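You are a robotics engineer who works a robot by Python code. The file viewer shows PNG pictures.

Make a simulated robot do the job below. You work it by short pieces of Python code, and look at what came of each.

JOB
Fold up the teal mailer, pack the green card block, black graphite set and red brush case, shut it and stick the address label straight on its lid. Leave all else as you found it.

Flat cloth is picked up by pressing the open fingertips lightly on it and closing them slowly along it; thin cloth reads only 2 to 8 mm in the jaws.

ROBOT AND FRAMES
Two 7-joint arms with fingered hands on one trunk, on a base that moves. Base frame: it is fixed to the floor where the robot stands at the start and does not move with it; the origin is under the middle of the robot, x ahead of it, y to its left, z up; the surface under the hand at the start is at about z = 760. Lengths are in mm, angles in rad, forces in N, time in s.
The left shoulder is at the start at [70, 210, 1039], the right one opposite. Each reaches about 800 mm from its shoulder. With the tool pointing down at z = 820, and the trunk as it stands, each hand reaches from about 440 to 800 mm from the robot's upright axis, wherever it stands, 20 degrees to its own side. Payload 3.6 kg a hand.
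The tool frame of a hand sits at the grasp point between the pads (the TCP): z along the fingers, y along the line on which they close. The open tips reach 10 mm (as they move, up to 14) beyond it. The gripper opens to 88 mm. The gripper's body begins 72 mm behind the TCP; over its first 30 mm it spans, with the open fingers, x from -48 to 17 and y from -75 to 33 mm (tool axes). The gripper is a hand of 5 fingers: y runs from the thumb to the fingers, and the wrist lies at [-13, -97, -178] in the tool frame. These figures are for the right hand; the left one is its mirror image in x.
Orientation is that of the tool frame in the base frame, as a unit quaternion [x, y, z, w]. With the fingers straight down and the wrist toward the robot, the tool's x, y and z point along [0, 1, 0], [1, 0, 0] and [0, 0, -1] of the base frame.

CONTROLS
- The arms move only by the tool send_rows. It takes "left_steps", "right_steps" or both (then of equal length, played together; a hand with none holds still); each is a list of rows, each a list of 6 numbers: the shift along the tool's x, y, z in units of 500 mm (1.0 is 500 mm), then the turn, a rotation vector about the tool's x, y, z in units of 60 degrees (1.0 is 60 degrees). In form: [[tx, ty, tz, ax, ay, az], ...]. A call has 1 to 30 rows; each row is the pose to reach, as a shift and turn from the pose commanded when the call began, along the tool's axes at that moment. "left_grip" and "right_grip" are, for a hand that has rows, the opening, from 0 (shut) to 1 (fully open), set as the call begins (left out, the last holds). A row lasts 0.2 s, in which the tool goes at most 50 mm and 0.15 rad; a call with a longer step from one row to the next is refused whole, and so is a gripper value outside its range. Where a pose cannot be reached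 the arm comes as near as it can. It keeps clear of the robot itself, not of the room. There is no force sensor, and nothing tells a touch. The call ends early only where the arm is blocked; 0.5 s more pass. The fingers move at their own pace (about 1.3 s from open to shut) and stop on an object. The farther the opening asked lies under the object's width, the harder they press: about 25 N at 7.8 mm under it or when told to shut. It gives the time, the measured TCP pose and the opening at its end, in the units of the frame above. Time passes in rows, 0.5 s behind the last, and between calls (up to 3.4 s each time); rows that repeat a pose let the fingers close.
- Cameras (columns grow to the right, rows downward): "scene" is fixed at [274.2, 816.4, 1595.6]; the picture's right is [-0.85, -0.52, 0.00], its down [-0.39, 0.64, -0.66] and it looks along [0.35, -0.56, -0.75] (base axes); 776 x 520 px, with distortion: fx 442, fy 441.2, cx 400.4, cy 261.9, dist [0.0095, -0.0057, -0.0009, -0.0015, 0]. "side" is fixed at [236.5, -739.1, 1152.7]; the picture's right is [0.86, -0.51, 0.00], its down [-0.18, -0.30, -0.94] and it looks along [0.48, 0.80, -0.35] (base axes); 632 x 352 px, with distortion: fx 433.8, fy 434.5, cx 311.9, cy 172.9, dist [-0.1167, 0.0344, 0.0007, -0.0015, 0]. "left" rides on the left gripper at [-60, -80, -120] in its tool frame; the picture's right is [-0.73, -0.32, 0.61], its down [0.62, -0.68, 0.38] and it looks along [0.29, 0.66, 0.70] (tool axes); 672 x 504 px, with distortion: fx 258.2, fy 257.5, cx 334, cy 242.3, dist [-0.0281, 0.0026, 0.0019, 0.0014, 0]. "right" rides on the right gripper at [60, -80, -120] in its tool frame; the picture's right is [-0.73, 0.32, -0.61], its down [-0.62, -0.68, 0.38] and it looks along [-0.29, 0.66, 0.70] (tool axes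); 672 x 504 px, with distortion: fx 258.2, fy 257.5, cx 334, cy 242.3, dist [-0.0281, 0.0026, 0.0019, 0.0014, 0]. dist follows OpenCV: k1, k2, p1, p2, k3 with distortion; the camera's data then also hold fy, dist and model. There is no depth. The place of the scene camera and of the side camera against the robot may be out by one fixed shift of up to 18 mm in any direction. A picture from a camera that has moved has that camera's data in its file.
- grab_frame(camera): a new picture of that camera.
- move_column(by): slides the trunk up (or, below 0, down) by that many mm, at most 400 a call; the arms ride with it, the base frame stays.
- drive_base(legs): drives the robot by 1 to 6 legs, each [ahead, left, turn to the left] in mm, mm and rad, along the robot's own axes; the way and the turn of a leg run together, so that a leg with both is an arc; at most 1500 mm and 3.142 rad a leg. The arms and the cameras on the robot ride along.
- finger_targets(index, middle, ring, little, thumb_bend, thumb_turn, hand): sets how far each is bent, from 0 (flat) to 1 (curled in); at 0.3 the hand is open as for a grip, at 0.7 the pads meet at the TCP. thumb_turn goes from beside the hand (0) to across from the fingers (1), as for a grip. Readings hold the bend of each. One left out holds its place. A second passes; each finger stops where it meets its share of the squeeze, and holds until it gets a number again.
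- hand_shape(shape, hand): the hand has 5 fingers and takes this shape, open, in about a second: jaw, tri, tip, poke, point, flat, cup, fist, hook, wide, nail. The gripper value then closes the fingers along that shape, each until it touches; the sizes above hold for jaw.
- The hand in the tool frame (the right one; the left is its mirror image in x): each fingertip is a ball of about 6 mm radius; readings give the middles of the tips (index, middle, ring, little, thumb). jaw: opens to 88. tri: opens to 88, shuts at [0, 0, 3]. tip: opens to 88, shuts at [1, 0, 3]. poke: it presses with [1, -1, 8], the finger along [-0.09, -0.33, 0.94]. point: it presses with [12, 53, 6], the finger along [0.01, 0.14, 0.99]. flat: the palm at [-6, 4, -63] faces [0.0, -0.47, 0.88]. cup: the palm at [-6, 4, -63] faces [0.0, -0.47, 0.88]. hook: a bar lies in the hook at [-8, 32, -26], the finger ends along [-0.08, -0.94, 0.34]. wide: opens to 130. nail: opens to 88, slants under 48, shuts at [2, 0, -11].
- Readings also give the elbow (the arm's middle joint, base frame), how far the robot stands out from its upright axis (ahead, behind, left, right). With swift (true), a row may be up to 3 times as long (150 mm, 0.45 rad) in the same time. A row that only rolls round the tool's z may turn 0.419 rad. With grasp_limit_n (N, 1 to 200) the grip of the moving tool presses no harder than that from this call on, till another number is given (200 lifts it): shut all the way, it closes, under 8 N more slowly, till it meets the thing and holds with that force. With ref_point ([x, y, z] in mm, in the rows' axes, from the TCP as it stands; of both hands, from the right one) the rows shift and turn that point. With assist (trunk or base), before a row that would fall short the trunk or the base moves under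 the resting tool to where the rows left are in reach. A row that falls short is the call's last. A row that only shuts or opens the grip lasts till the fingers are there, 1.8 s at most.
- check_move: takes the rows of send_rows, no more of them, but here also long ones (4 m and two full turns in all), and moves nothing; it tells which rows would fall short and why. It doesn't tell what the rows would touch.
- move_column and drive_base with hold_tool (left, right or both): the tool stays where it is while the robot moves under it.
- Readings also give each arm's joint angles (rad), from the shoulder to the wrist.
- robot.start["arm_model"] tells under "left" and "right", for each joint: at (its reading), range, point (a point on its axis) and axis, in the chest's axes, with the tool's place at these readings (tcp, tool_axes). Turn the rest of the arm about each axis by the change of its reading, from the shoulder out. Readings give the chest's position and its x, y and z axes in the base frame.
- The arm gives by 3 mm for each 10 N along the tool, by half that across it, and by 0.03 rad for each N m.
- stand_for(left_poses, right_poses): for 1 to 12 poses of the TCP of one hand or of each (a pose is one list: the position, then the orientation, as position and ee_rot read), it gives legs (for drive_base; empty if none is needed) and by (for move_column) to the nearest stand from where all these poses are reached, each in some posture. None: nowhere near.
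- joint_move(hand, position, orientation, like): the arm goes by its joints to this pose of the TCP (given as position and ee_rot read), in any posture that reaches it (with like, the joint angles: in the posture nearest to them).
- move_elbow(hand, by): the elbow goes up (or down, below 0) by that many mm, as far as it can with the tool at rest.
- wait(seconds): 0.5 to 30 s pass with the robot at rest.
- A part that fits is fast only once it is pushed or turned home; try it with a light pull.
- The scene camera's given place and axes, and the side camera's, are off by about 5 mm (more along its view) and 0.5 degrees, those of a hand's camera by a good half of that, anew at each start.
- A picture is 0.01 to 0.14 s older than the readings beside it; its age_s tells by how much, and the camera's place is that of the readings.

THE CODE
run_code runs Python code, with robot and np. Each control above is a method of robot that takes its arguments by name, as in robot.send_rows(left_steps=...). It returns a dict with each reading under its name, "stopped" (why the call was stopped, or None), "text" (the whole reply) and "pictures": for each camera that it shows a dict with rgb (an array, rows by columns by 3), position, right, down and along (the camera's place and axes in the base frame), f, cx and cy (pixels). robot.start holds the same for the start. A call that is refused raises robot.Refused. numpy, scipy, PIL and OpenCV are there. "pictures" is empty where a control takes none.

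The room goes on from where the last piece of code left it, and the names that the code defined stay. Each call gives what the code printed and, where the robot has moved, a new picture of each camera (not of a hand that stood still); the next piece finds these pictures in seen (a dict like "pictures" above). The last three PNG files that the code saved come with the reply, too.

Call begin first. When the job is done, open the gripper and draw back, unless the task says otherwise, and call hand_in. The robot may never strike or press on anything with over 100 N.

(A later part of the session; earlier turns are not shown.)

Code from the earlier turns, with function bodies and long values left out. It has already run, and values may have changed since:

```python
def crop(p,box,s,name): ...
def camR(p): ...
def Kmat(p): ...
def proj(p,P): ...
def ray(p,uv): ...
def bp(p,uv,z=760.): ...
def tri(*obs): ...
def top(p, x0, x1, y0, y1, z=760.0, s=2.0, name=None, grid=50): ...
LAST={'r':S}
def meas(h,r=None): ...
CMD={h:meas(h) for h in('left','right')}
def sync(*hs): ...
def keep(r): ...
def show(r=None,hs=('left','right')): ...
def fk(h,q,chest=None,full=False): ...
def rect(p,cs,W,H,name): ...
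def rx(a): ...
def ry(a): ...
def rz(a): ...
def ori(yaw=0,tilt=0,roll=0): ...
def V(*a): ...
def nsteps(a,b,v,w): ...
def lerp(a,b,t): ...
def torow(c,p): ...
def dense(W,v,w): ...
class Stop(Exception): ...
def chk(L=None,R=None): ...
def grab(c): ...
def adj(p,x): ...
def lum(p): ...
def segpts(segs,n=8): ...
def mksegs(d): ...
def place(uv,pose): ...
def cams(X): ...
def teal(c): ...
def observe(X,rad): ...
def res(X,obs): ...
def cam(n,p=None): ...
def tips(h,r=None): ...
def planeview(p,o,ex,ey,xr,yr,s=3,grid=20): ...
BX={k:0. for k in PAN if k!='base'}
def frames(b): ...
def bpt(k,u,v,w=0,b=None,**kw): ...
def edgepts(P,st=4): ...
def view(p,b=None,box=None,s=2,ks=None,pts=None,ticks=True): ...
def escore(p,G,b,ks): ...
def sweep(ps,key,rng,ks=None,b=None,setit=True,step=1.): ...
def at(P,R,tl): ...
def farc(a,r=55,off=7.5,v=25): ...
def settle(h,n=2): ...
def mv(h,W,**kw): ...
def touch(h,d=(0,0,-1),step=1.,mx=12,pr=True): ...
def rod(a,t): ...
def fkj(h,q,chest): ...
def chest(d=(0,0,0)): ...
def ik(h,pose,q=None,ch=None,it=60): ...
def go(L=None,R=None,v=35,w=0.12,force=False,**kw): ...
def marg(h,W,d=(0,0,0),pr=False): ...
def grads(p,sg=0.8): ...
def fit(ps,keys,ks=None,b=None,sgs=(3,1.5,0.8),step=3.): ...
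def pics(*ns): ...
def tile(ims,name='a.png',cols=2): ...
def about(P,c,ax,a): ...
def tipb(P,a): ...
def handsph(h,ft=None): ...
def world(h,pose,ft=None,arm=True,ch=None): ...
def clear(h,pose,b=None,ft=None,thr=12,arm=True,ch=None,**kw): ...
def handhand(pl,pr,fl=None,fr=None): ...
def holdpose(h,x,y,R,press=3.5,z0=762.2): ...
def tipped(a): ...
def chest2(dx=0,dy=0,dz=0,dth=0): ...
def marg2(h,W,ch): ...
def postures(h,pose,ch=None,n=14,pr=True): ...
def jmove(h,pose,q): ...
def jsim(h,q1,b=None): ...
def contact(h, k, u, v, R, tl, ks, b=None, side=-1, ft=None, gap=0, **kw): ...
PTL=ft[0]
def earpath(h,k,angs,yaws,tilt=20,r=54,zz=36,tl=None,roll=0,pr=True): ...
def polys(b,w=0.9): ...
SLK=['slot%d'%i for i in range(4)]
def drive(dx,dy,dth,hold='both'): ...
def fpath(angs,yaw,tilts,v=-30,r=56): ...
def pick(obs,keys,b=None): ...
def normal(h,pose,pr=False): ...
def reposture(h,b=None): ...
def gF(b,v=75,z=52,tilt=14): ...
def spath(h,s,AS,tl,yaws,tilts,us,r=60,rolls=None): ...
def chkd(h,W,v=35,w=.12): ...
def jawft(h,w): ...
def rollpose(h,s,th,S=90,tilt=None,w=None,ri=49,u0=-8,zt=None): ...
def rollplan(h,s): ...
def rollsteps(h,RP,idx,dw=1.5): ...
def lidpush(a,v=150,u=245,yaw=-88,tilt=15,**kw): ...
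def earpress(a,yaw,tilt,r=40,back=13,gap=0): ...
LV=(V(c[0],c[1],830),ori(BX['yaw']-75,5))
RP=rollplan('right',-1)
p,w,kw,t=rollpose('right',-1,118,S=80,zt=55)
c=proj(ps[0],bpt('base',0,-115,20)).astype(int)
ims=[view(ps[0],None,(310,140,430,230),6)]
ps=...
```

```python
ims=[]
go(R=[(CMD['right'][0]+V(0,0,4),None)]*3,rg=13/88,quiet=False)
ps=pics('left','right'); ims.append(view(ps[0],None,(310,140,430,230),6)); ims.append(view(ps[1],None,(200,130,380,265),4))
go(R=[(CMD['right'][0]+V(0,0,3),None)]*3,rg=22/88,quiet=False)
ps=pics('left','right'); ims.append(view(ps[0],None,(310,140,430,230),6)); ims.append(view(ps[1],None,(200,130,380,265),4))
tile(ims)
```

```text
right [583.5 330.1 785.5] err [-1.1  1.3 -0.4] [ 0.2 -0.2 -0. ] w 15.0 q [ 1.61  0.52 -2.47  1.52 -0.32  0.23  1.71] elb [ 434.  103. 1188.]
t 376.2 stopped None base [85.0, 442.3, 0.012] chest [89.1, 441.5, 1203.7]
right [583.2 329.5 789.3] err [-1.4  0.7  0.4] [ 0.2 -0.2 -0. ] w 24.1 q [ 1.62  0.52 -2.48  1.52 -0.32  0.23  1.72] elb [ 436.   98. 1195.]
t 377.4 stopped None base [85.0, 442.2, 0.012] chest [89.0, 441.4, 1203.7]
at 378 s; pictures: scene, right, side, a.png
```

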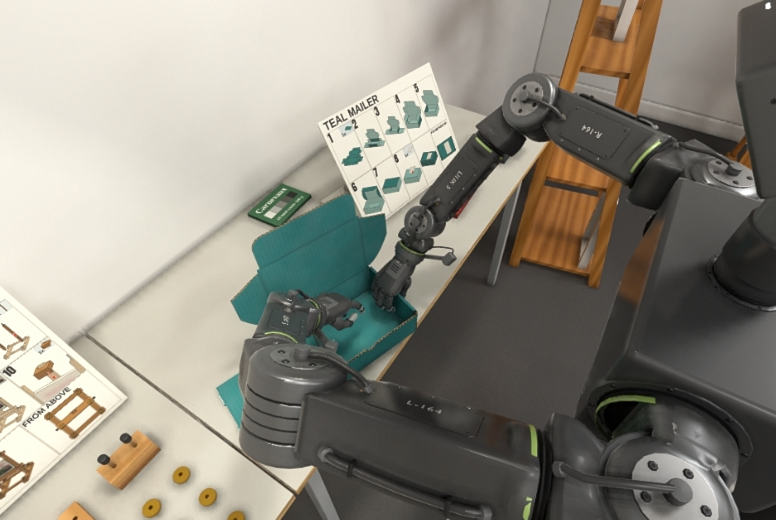

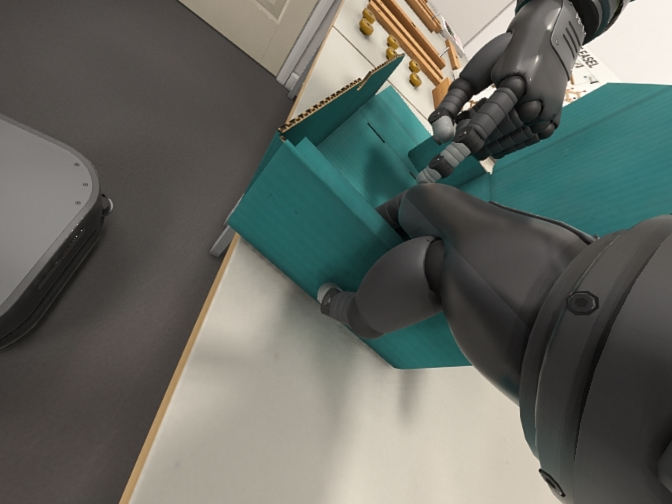

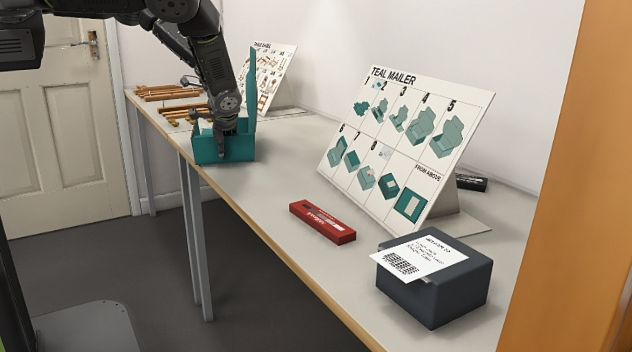

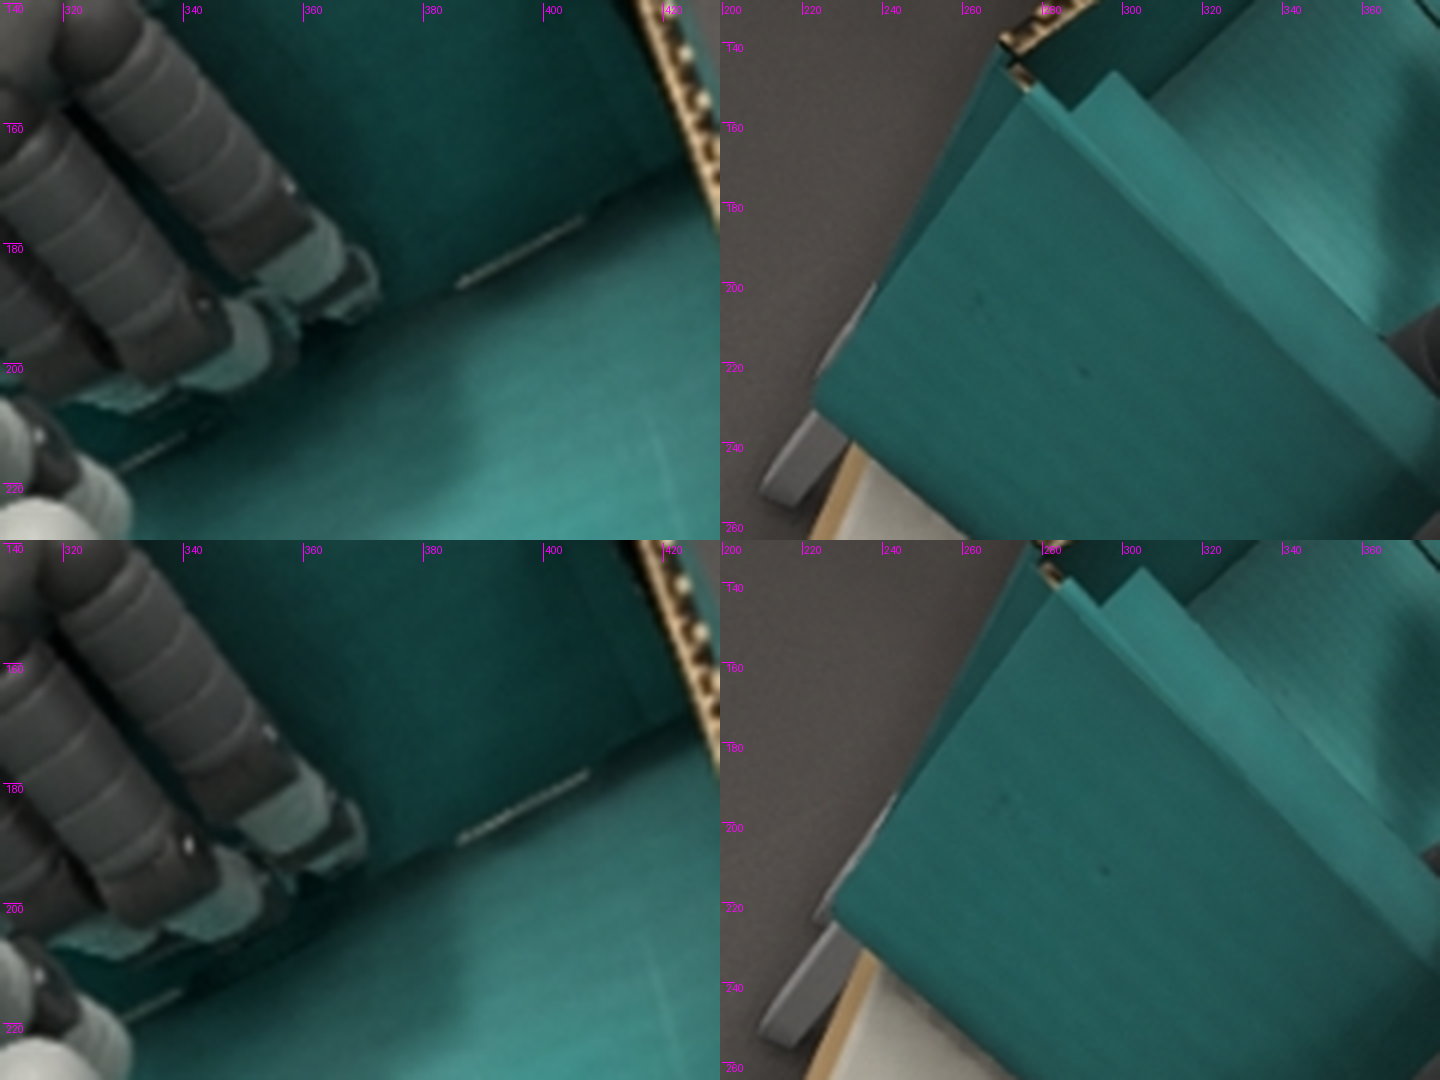

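```python
print(LAST['r']['right_fingertips'],LAST['r']['right_bend'])
r=keep(robot.wait(seconds=1)); print(r['right_grip_width'],r['right_fingertips'],r['right_bend'])
ps=pics('left','right')
tile([view(ps[0],None,(270,100,450,250),4.5,pts=tips('right')),view(ps[1],None,(200,120,440,380),2.6,pts=tips('right'))])
```

```text
[[4.5, 18.6, 3.1], [-9.7, 18.2, 2.8], [-22.8, 16.2, 0.1], [-36.3, 17.9, -10.1], [-0.1, -17.4, 1.3]] [0.59, 0.59, 0.61, 0.61, 0.6, 1.0]
17.3 [[5.5, 16.6, 2.7], [-9.4, 14.7, 2.9], [-22.5, 12.8, -0.2], [-36.1, 12.1, -10.6], [0.6, -13.1, 3.7]] [0.61, 0.63, 0.64, 0.66, 0.64, 1.0]
at 379 s; pictures: scene, right, side, a.png
```

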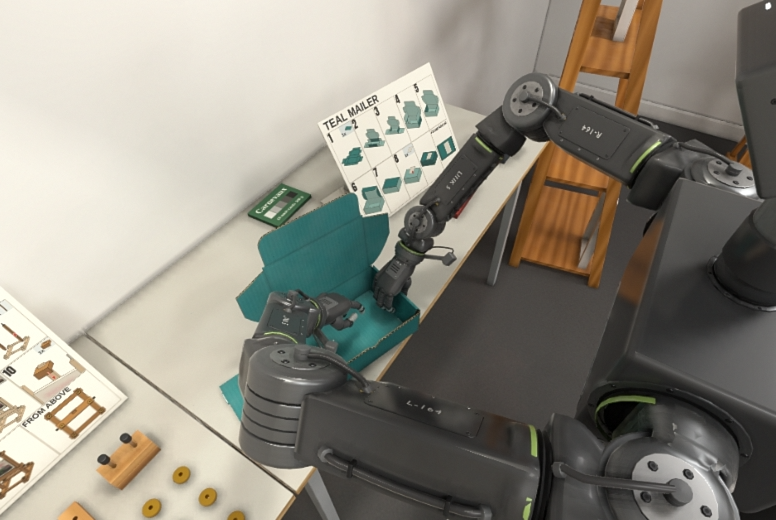

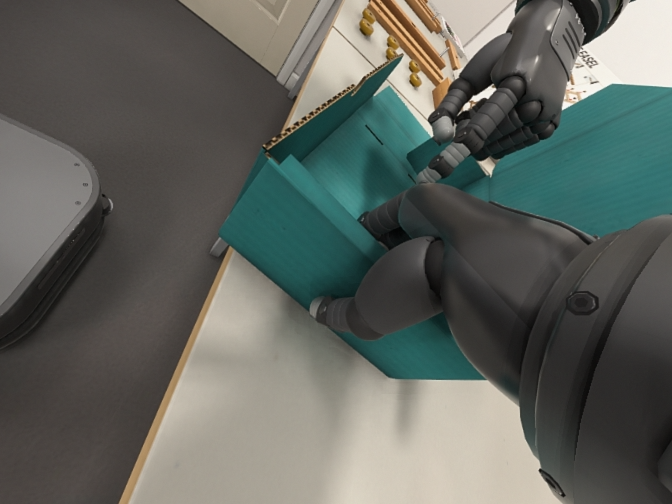

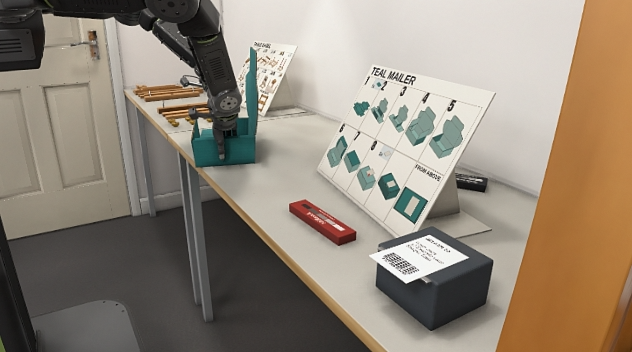

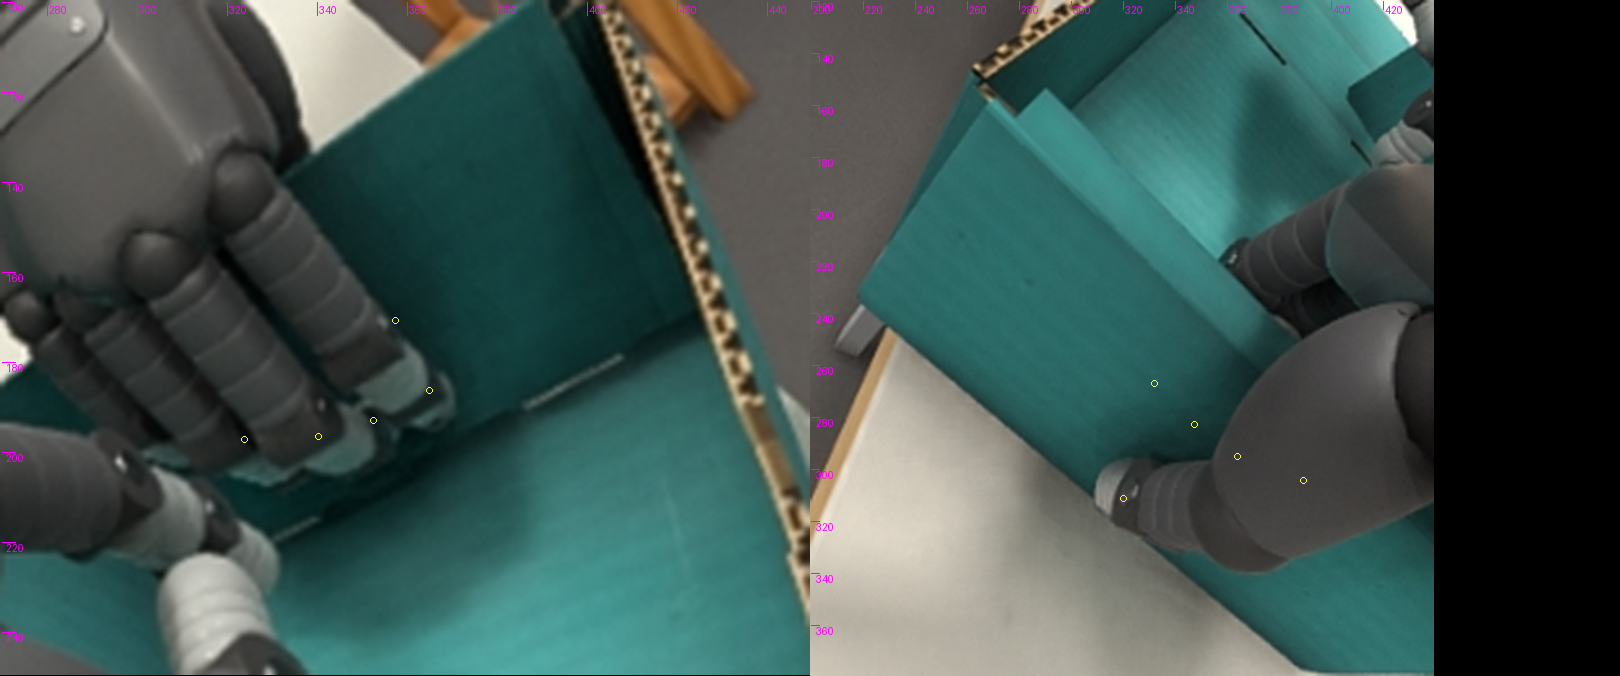

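```python
go(R=[CMD['right']]*3,rg=0.0,lim=25,quiet=False)
ps=pics('left','right'); BX.update(SR=90,TR=90,IR=90)
print(fit(ps,['x','y','yaw'],ks=['base','F','SR','B','lid']+SLK[::2]*3,sgs=(2,.8)))
tile([view(ps[1],BX,(250,125,330,205),9,ks=['SR','TR','F','IR']),view(ps[0],BX,(370,80,440,190),6.5,ks=['SR','TR','F','IR','slot1'])])
```

```text
right [583.2 329.6 789.1] err [-1.4  0.8  0.2] [ 0.2 -0.2 -0. ] w 10.3 q [ 1.62  0.52 -2.48  1.52 -0.32  0.23  1.71] elb [ 437.  102. 1194.]
t 379.9 stopped None base [85.0, 442.2, 0.012] chest [89.1, 441.3, 1203.7]
{'x': 630.3, 'y': 441.7, 'yaw': -19.6}
at 380 s; pictures: scene, right, side, a.png
```

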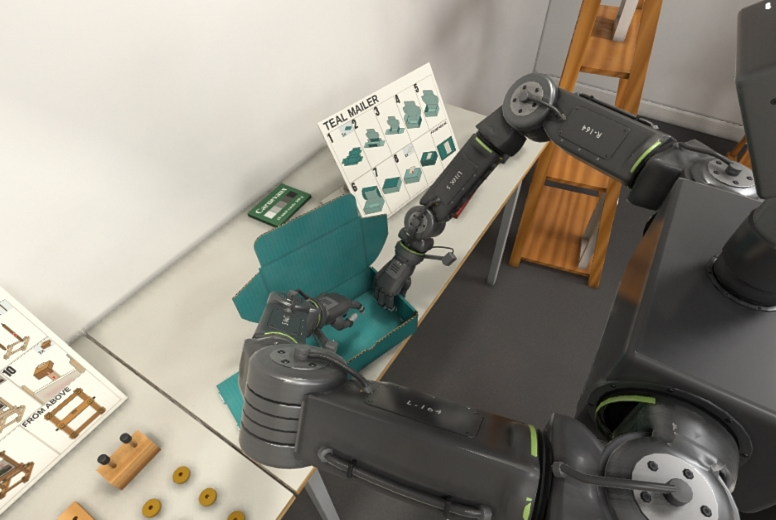

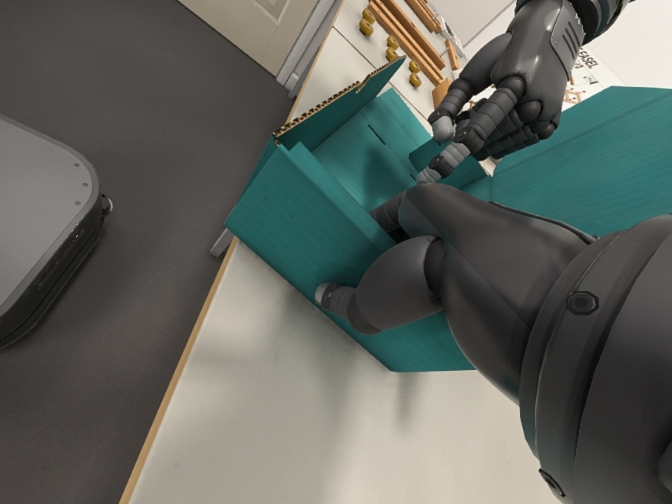

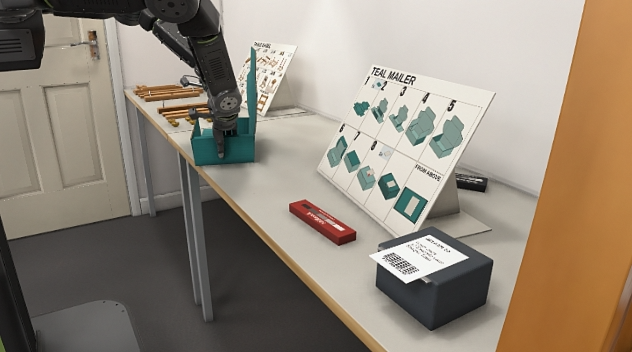

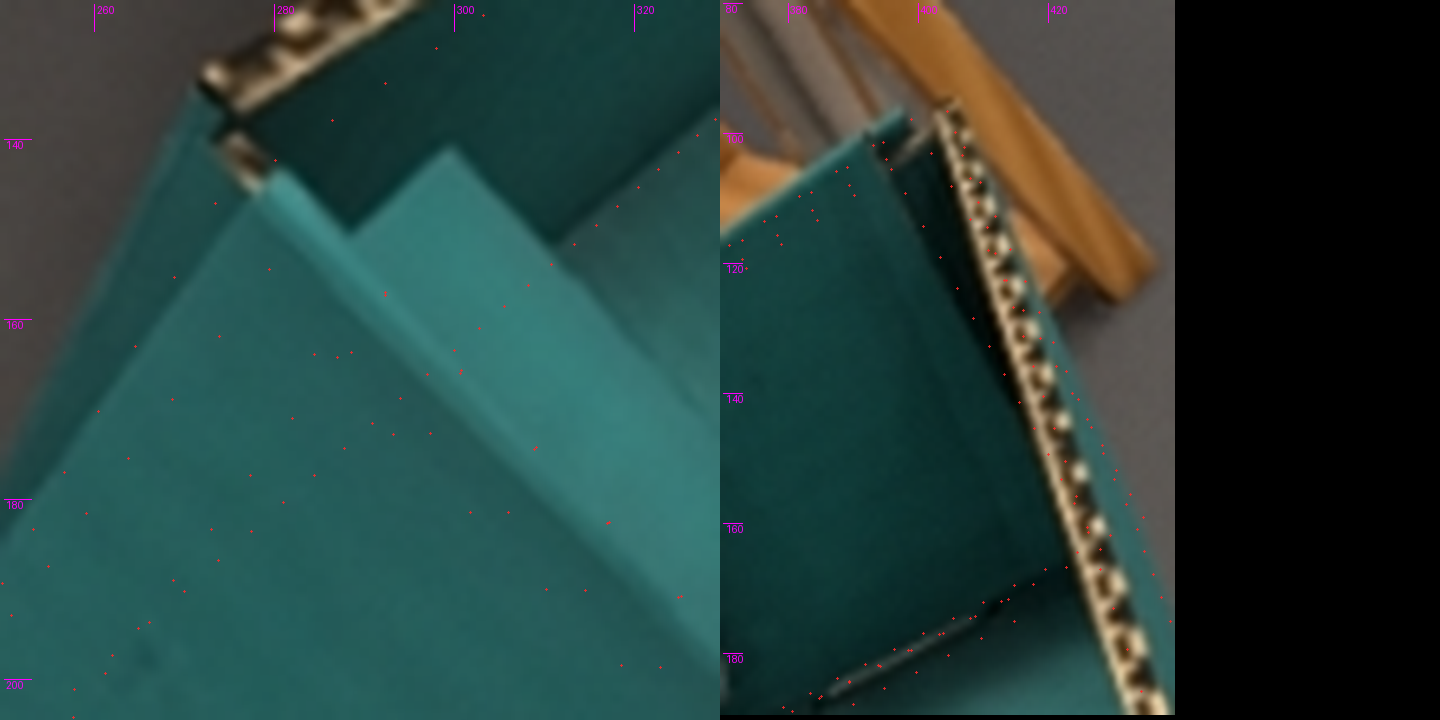

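```python
go(R=[CMD['right']]*5,quiet=False)
ps=pics('left','right'); print(fit(ps,['x','y','yaw'],ks=['base','F','SR','B','lid']+SLK[::2]*3,sgs=(1.5,.8)))
for yaw,tilt,u in((-30,0,-50),(-40,0,-50),(-50,5,-52),(-40,10,-50)):
    p=at(bpt('base',u,-117,75.5+6),ori(BX['yaw']+yaw,tilt),PTL)
    print(yaw,tilt,handhand(p,meas('right')),clear('left',p,thr=8),chkd('left',[(CMD['left'][0]+V(0,0,50),None),(p[0]+V(0,0,30),p[1]),p])[:150])
```

```text
right [583.1 329.6 789.1] err [-1.5  0.8  0.2] [ 0.2 -0.2 -0. ] w 10.3 q [ 1.62  0.52 -2.48  1.52 -0.32  0.23  1.71] elb [ 434.  101. 1194.]
t 380.9 stopped None base [85.0, 442.2, 0.012] chest [89.1, 441.3, 1203.7]
{'x': 630.5, 'y': 441.4, 'yaw': -19.6}
-30 0 (21, 'index', 'index') {'index:TR': 2, 'index:IR': 2, 'index:SR': 3, 'index:eFR': 5} every row is in reach
-40 0 (21, 'index', 'index') {'index:TR': 2, 'index:IR': 2, 'index:SR': 3, 'index:eFR': 5} every row is in reach
-50 5 (22, 'index', 'index') {'index:TR': 1, 'index:IR': 1, 'index:SR': 3, 'index:eFR': 5} every row is in reach
-40 10 (22, 'index', 'index') {'index:TR': 1, 'index:IR': 1, 'index:SR': 3, 'index:eFR': 4} every row is in reach
at 381 s; pictures: scene, side
```

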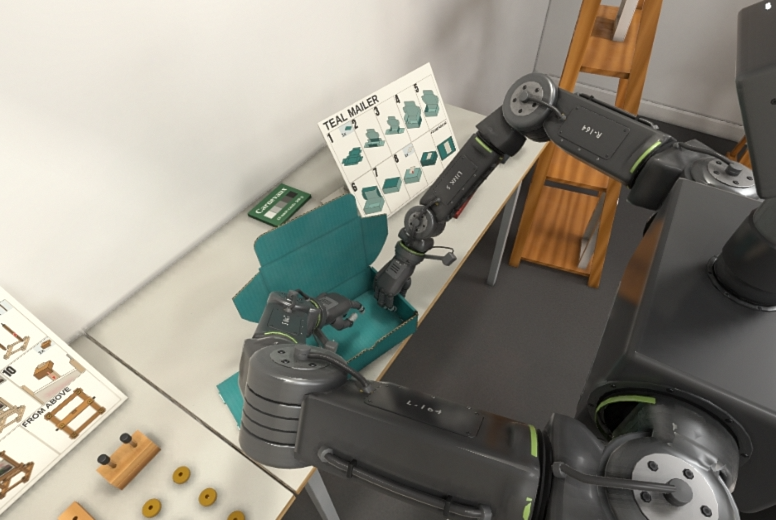

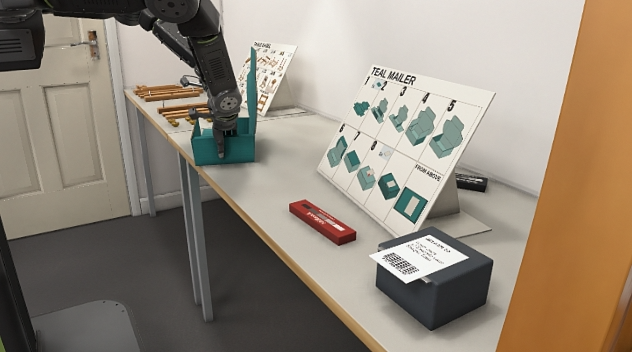

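```python
p=at(bpt('base',-48,-116.5,75.5+6),ori(BX['yaw']-48,5),PTL)
go(L=[(CMD['left'][0]+V(0,0,50),None),(p[0]+V(0,0,30),p[1]),(p[0]+V(0,0,9),p[1])],v=20,quiet=False)
ps=pics('left','right'); c=proj(ps[0],bpt('base',-40,-115,0)).astype(int)
tile([view(ps[0],None,(c[0]-110,c[1]-130,c[0]+60,c[1]+50),4.5),view(ps[1],None,(240,100,410,280),4.5)])
```

```text
left [536.6 398.1 848. ] err [-0.3 -3.5  0.3] [ 0.1 -0.2 -0. ] w 80.4 q [ 1.77  0.17 -2.47  1.78 -0.04 -0.2   1.89] elb [ 452.  691. 1242.]
t 383.6 stopped None base [85.0, 442.2, 0.012] chest [89.0, 441.2, 1203.7]
at 384 s; pictures: scene, left, side, a.png
```

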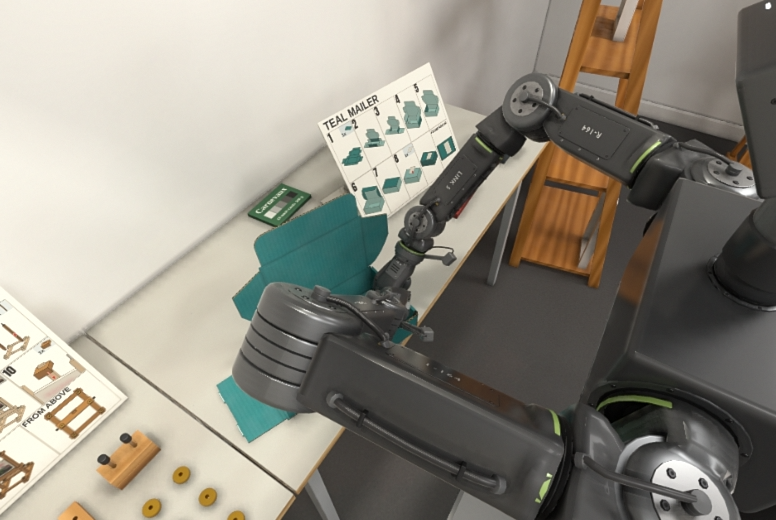

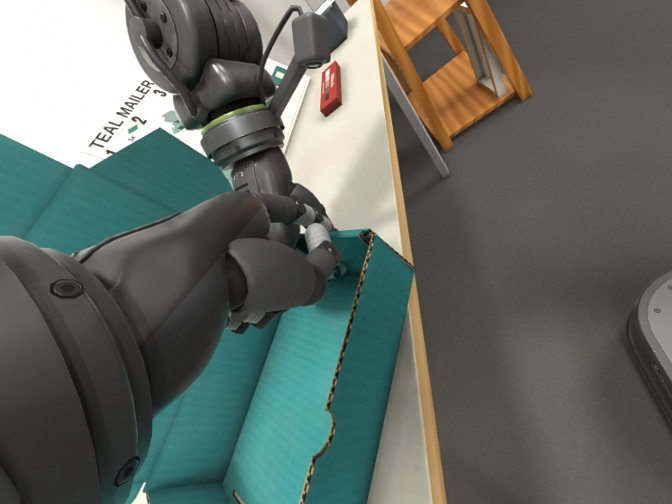

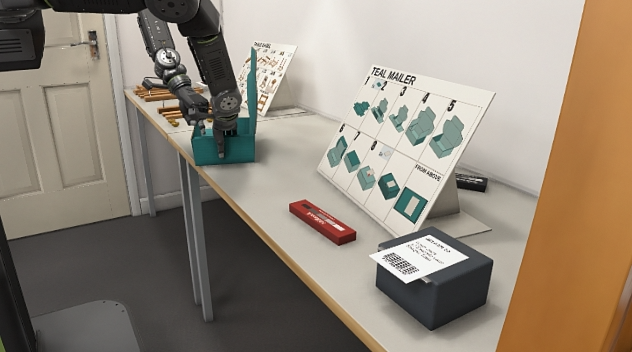

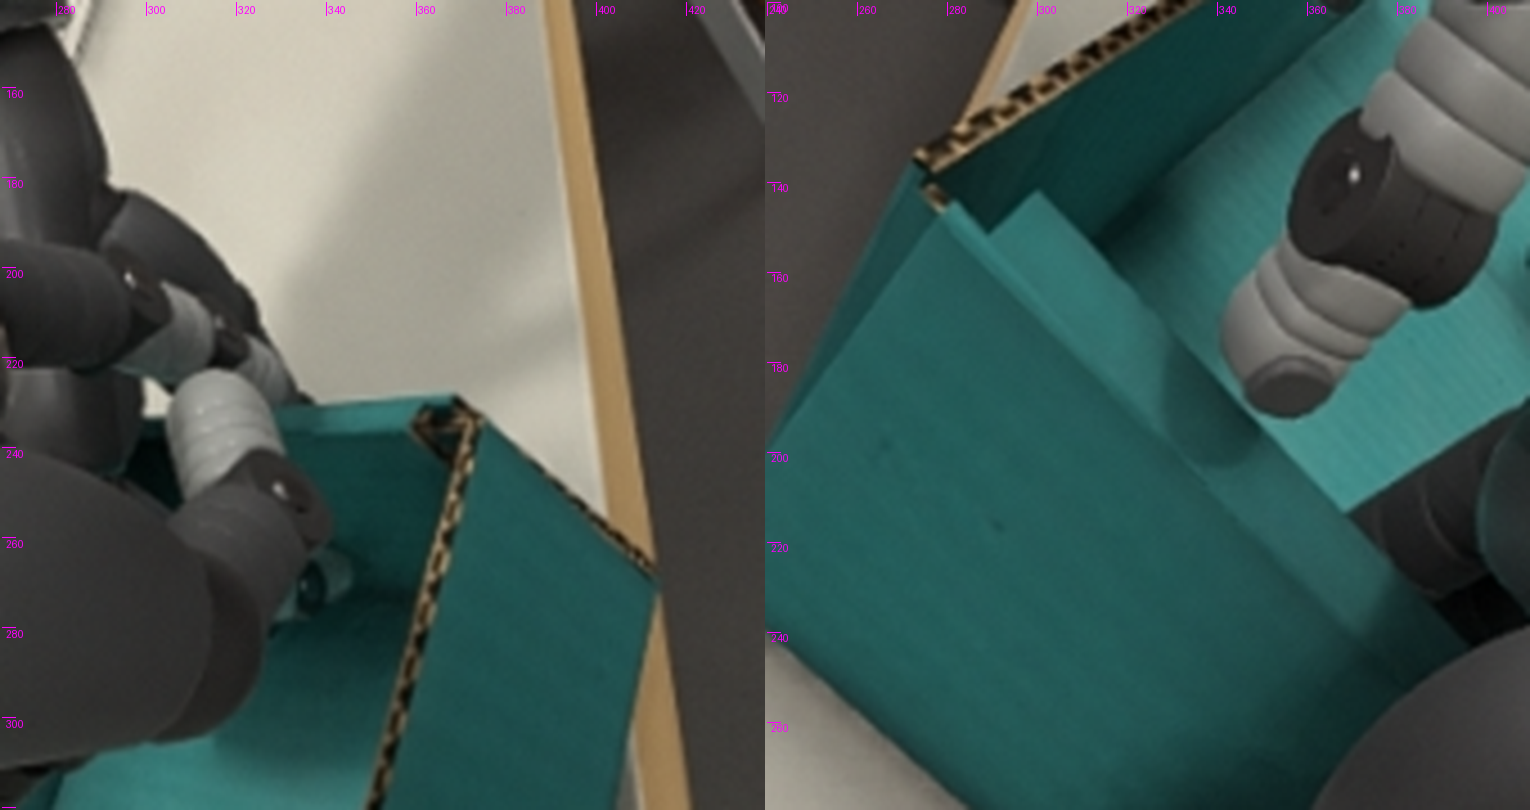

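```python
ims=[]
for i,dz in enumerate((-6,-3,-3,-3,-3,-3)):
    r=go(L=(CMD['left'][0]+V(0,0,dz),None),v=3)
    print(CMD['left'][0].round(1),(meas('left')[0]-CMD['left'][0]).round(1),tips('left')[0].round(1),r['left_bend'][0],'R',r['right_grip_width'],(meas('right')[0]-CMD['right'][0]).round(1))
    if i in(1,3,5): ims.append(view(cam('right',grab('right')),None,(250,115,390,235),5))
ims.append(view(cam('left',grab('left')),None,(290,200,430,320),5)); tile(ims)
```

```text
[536.9 401.6 841.7] [ 0.3 -0.9 -0.8] [546.2 348.7 845.6] 0.29 R 10.3 [-1.4  0.5  0.2]
[536.9 401.6 838.7] [ 1.4 -1.3  0.6] [548.  346.7 845.5] 0.29 R 10.2 [-0.8  2.  -1.2]
[536.9 401.6 835.7] [ 0.4 -0.4  1.6] [546.9 347.3 843.7] 0.27 R 8.9 [-1.   2.2 -1.5]
[536.9 401.6 832.7] [ 0.6 -1.8  3.1] [547.5 344.1 841.6] 0.27 R 7.5 [-0.4  0.6 -0.8]
[536.9 401.6 829.7] [-0.5 -1.6  5.6] [546.3 344.3 841.3] 0.27 R 7.4 [-0.4  0.7 -0.7]
[536.9 401.6 826.7] [-0.8 -2.2  7.1] [546.2 343.  841.2] 0.26 R 7.8 [-0.2  0.7 -0.7]
at 388 s; pictures: scene, left, side, a.png
```

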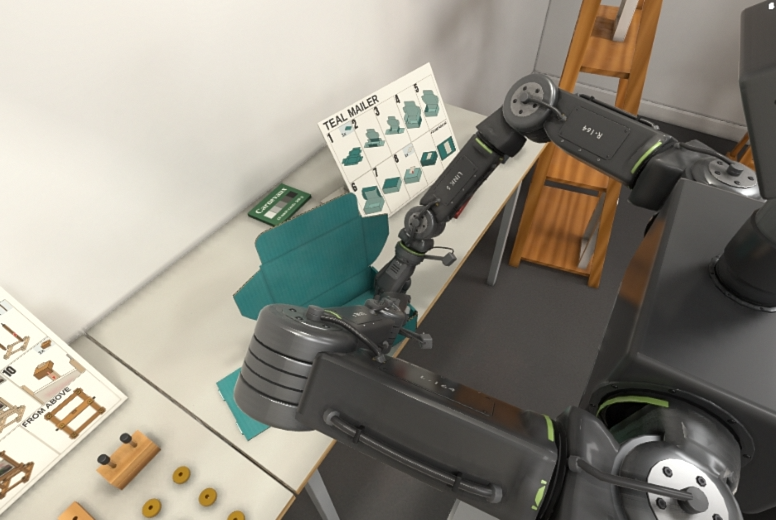

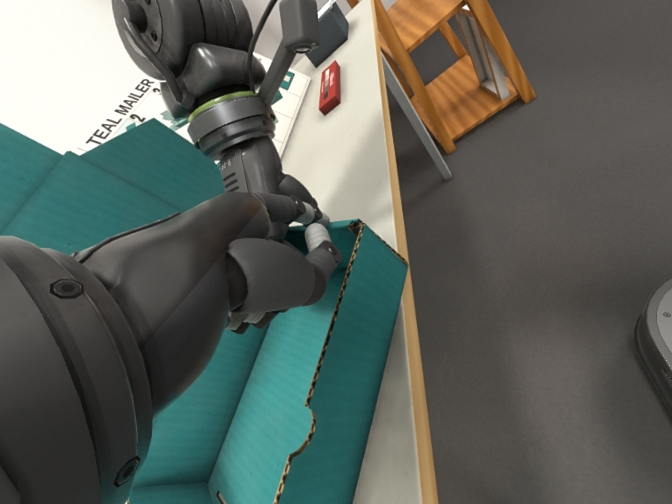

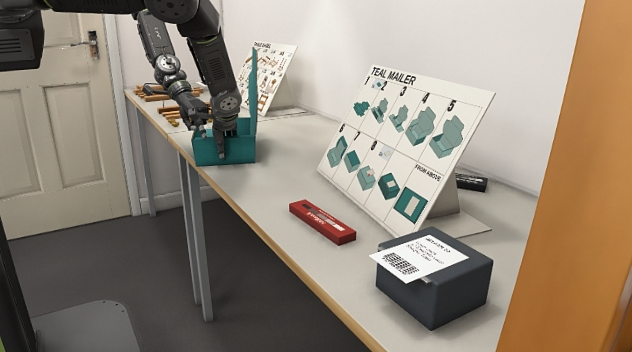

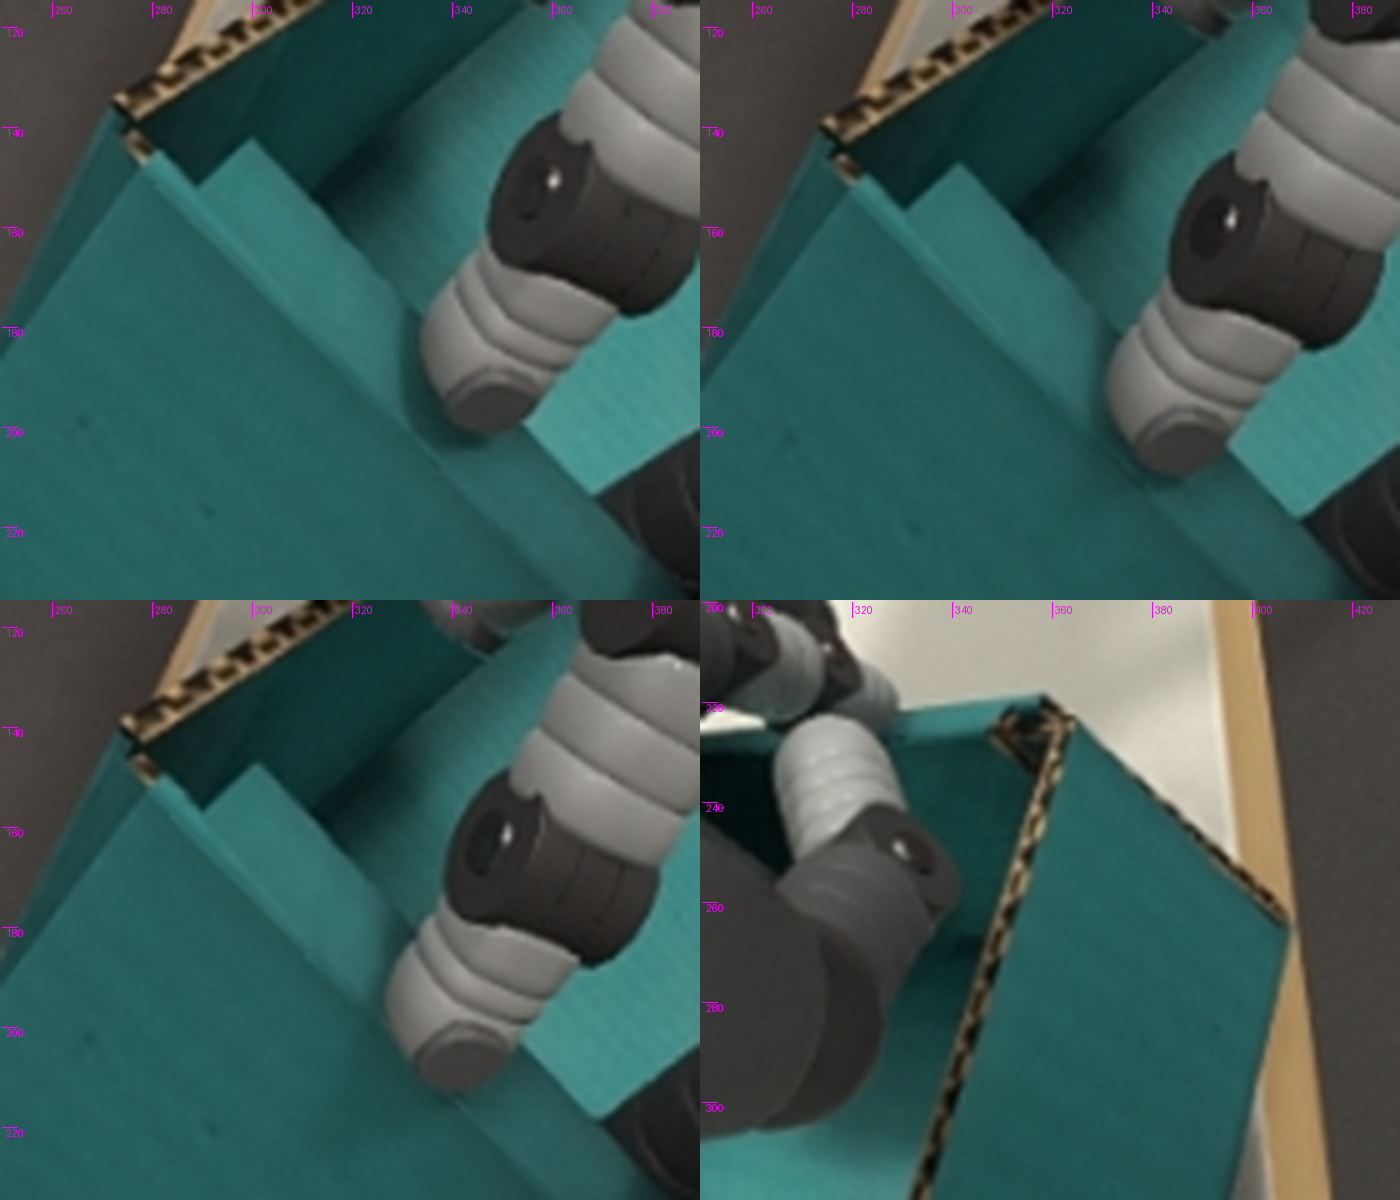

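```python
vv=rz(BX['yaw']).apply([0,1,0]); c0=CMD['left'][0].copy()
go(L=(c0+V(0,0,12),None),v=4)
c1=c0+vv*4.5; go(L=(c1+V(0,0,12),None),v=4)
ims=[]
for dz in(6,2,-1,-3):
    r=go(L=(c1+V(0,0,dz)+vv*(6-dz)*.3,None),v=3)
    print(CMD['left'][0].round(1),(meas('left')[0]-CMD['left'][0]).round(1),tips('left')[0].round(1),r['left_bend'][0],'R',r['right_grip_width'])
ims.append(view(cam('right',grab('right')),None,(250,115,390,235),5)); ims.append(view(cam('left',grab('left')),None,(290,200,430,320),5))
go(R=[CMD['right']]*5,rg=0.42,quiet=False)
ims.append(view(cam('right',grab('right')),None,(250,115,390,235),5)); ims.append(view(cam('left',grab('left')),None,(290,200,430,320),5)); tile(ims)
```

```text
[538.4 405.8 832.7] [ 0.5 -1.5  3. ] [547.9 349.3 841.6] 0.28 R 6.6
[538.8 406.9 828.7] [ 1.1 -0.6  6.3] [548.5 350.5 841.9] 0.27 R 6.5
[539.1 407.8 825.7] [-0.7 -1.2  6.2] [548.9 349.7 839.8] 0.25 R 6.6
[539.3 408.3 823.7] [-0.5 -1.4 10.8] [548.2 353.7 841.9] 0.28 R 6.7
right [583.8 328.9 789.2] err [-0.8  0.1  0.3] [ 0.2 -0.2 -0.1] w 36.1 q [ 1.61  0.52 -2.47  1.52 -0.32  0.24  1.71] elb [ 436.  103. 1191.]
t 396.6 stopped None base [85.0, 442.2, 0.012] chest [86.7, 441.4, 1203.5]
at 397 s; pictures: scene, right, left, side, a.png
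```

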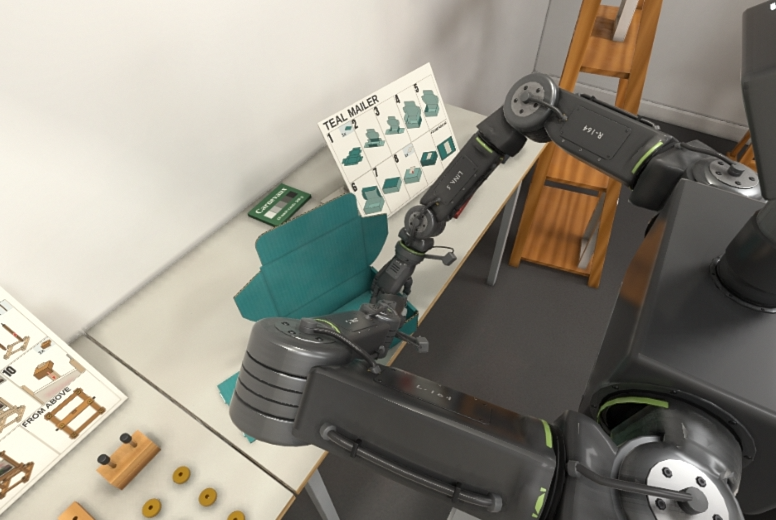

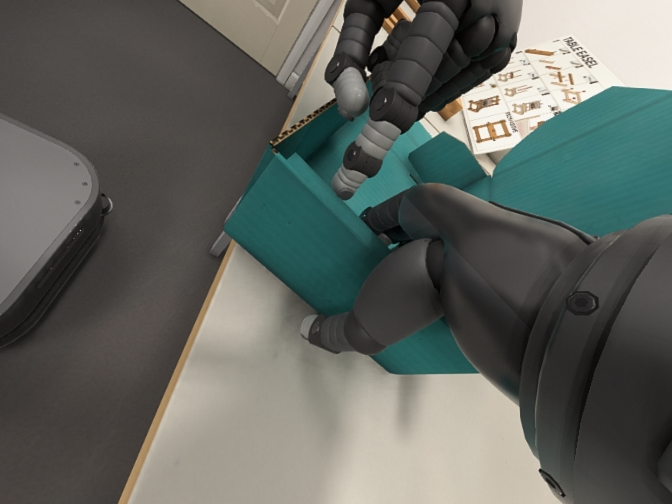

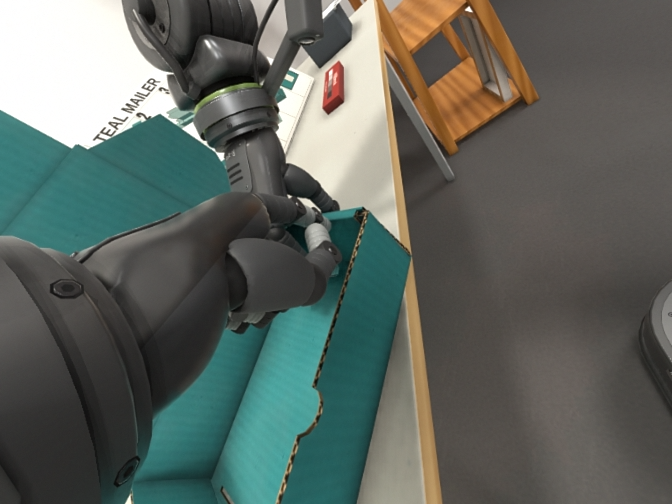

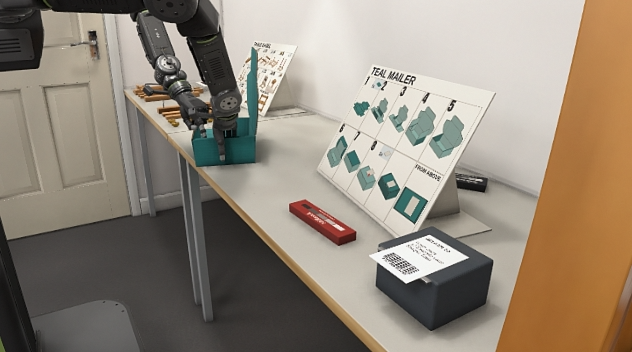

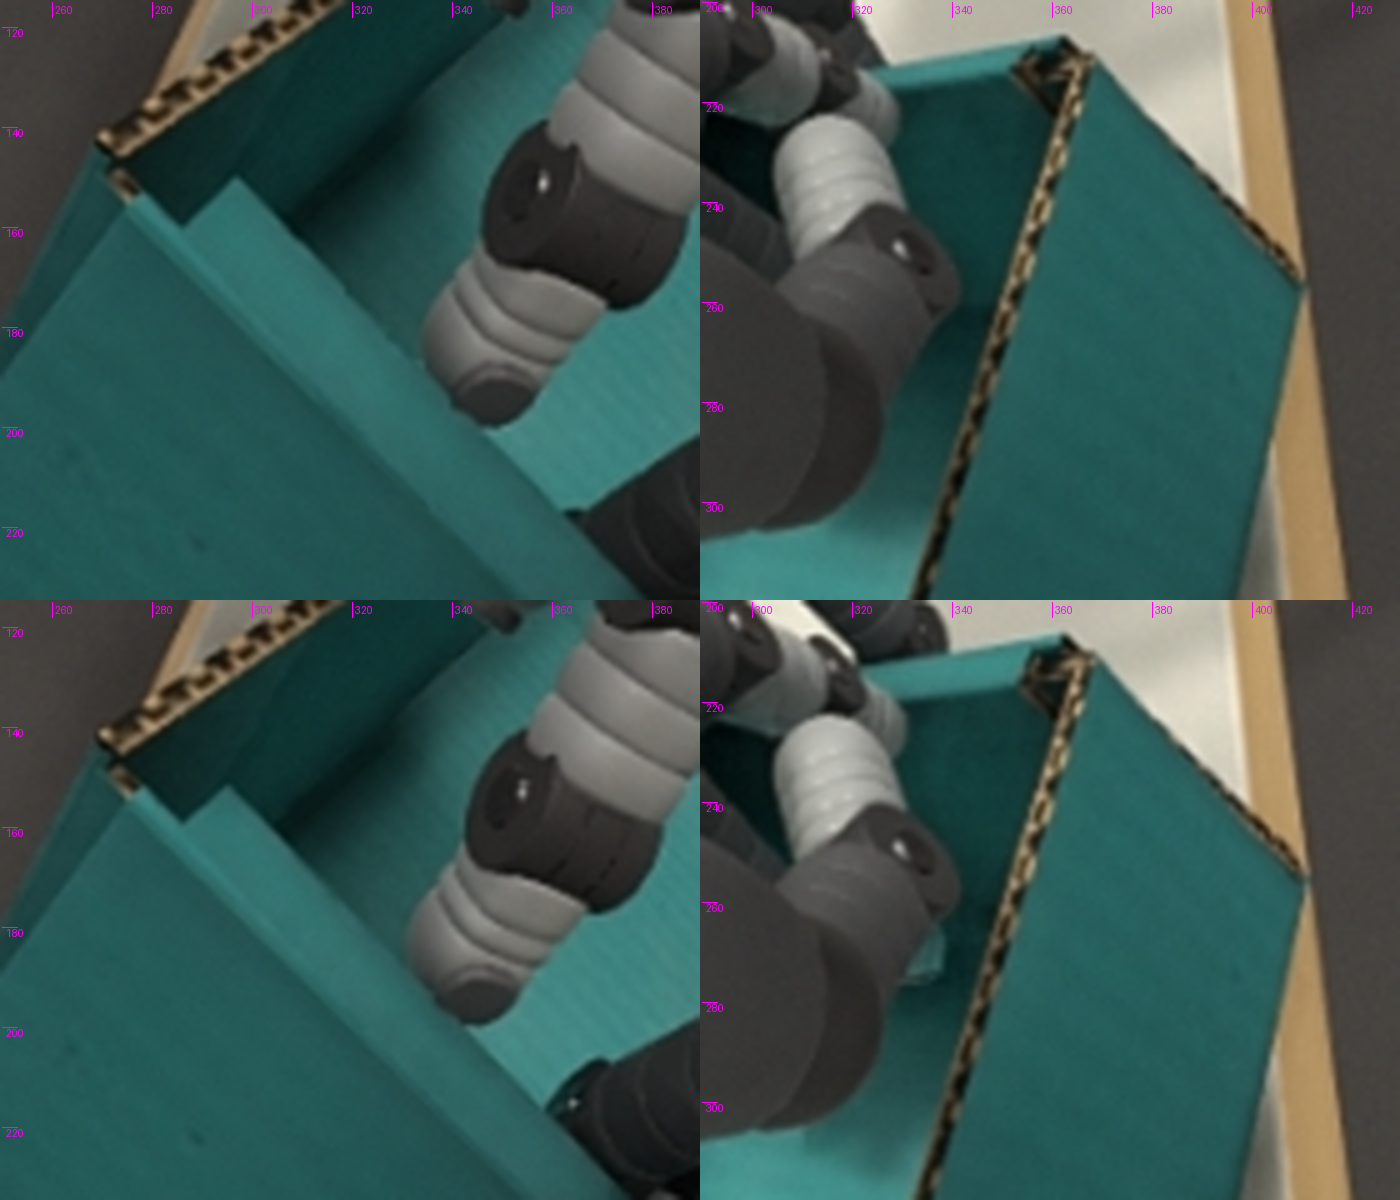

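```python
go(L=(CMD['left'][0]+V(0,0,25),None),v=4)
go(L=[(CMD['left'][0]+V(10,60,30),None),(LV[0]+V(0,20,20),LV[1])])
ps=pics('left','right'); c=proj(ps[0],bpt('base',0,-115,20)).astype(int)
tile([view(ps[0],None,(c[0]-90,c[1]-90,c[0]+90,c[1]+70),4.5),view(ps[1],None,(220,120,400,280),4.5)])
```

```text
at 400 s; pictures: scene, left, side, a.png
```

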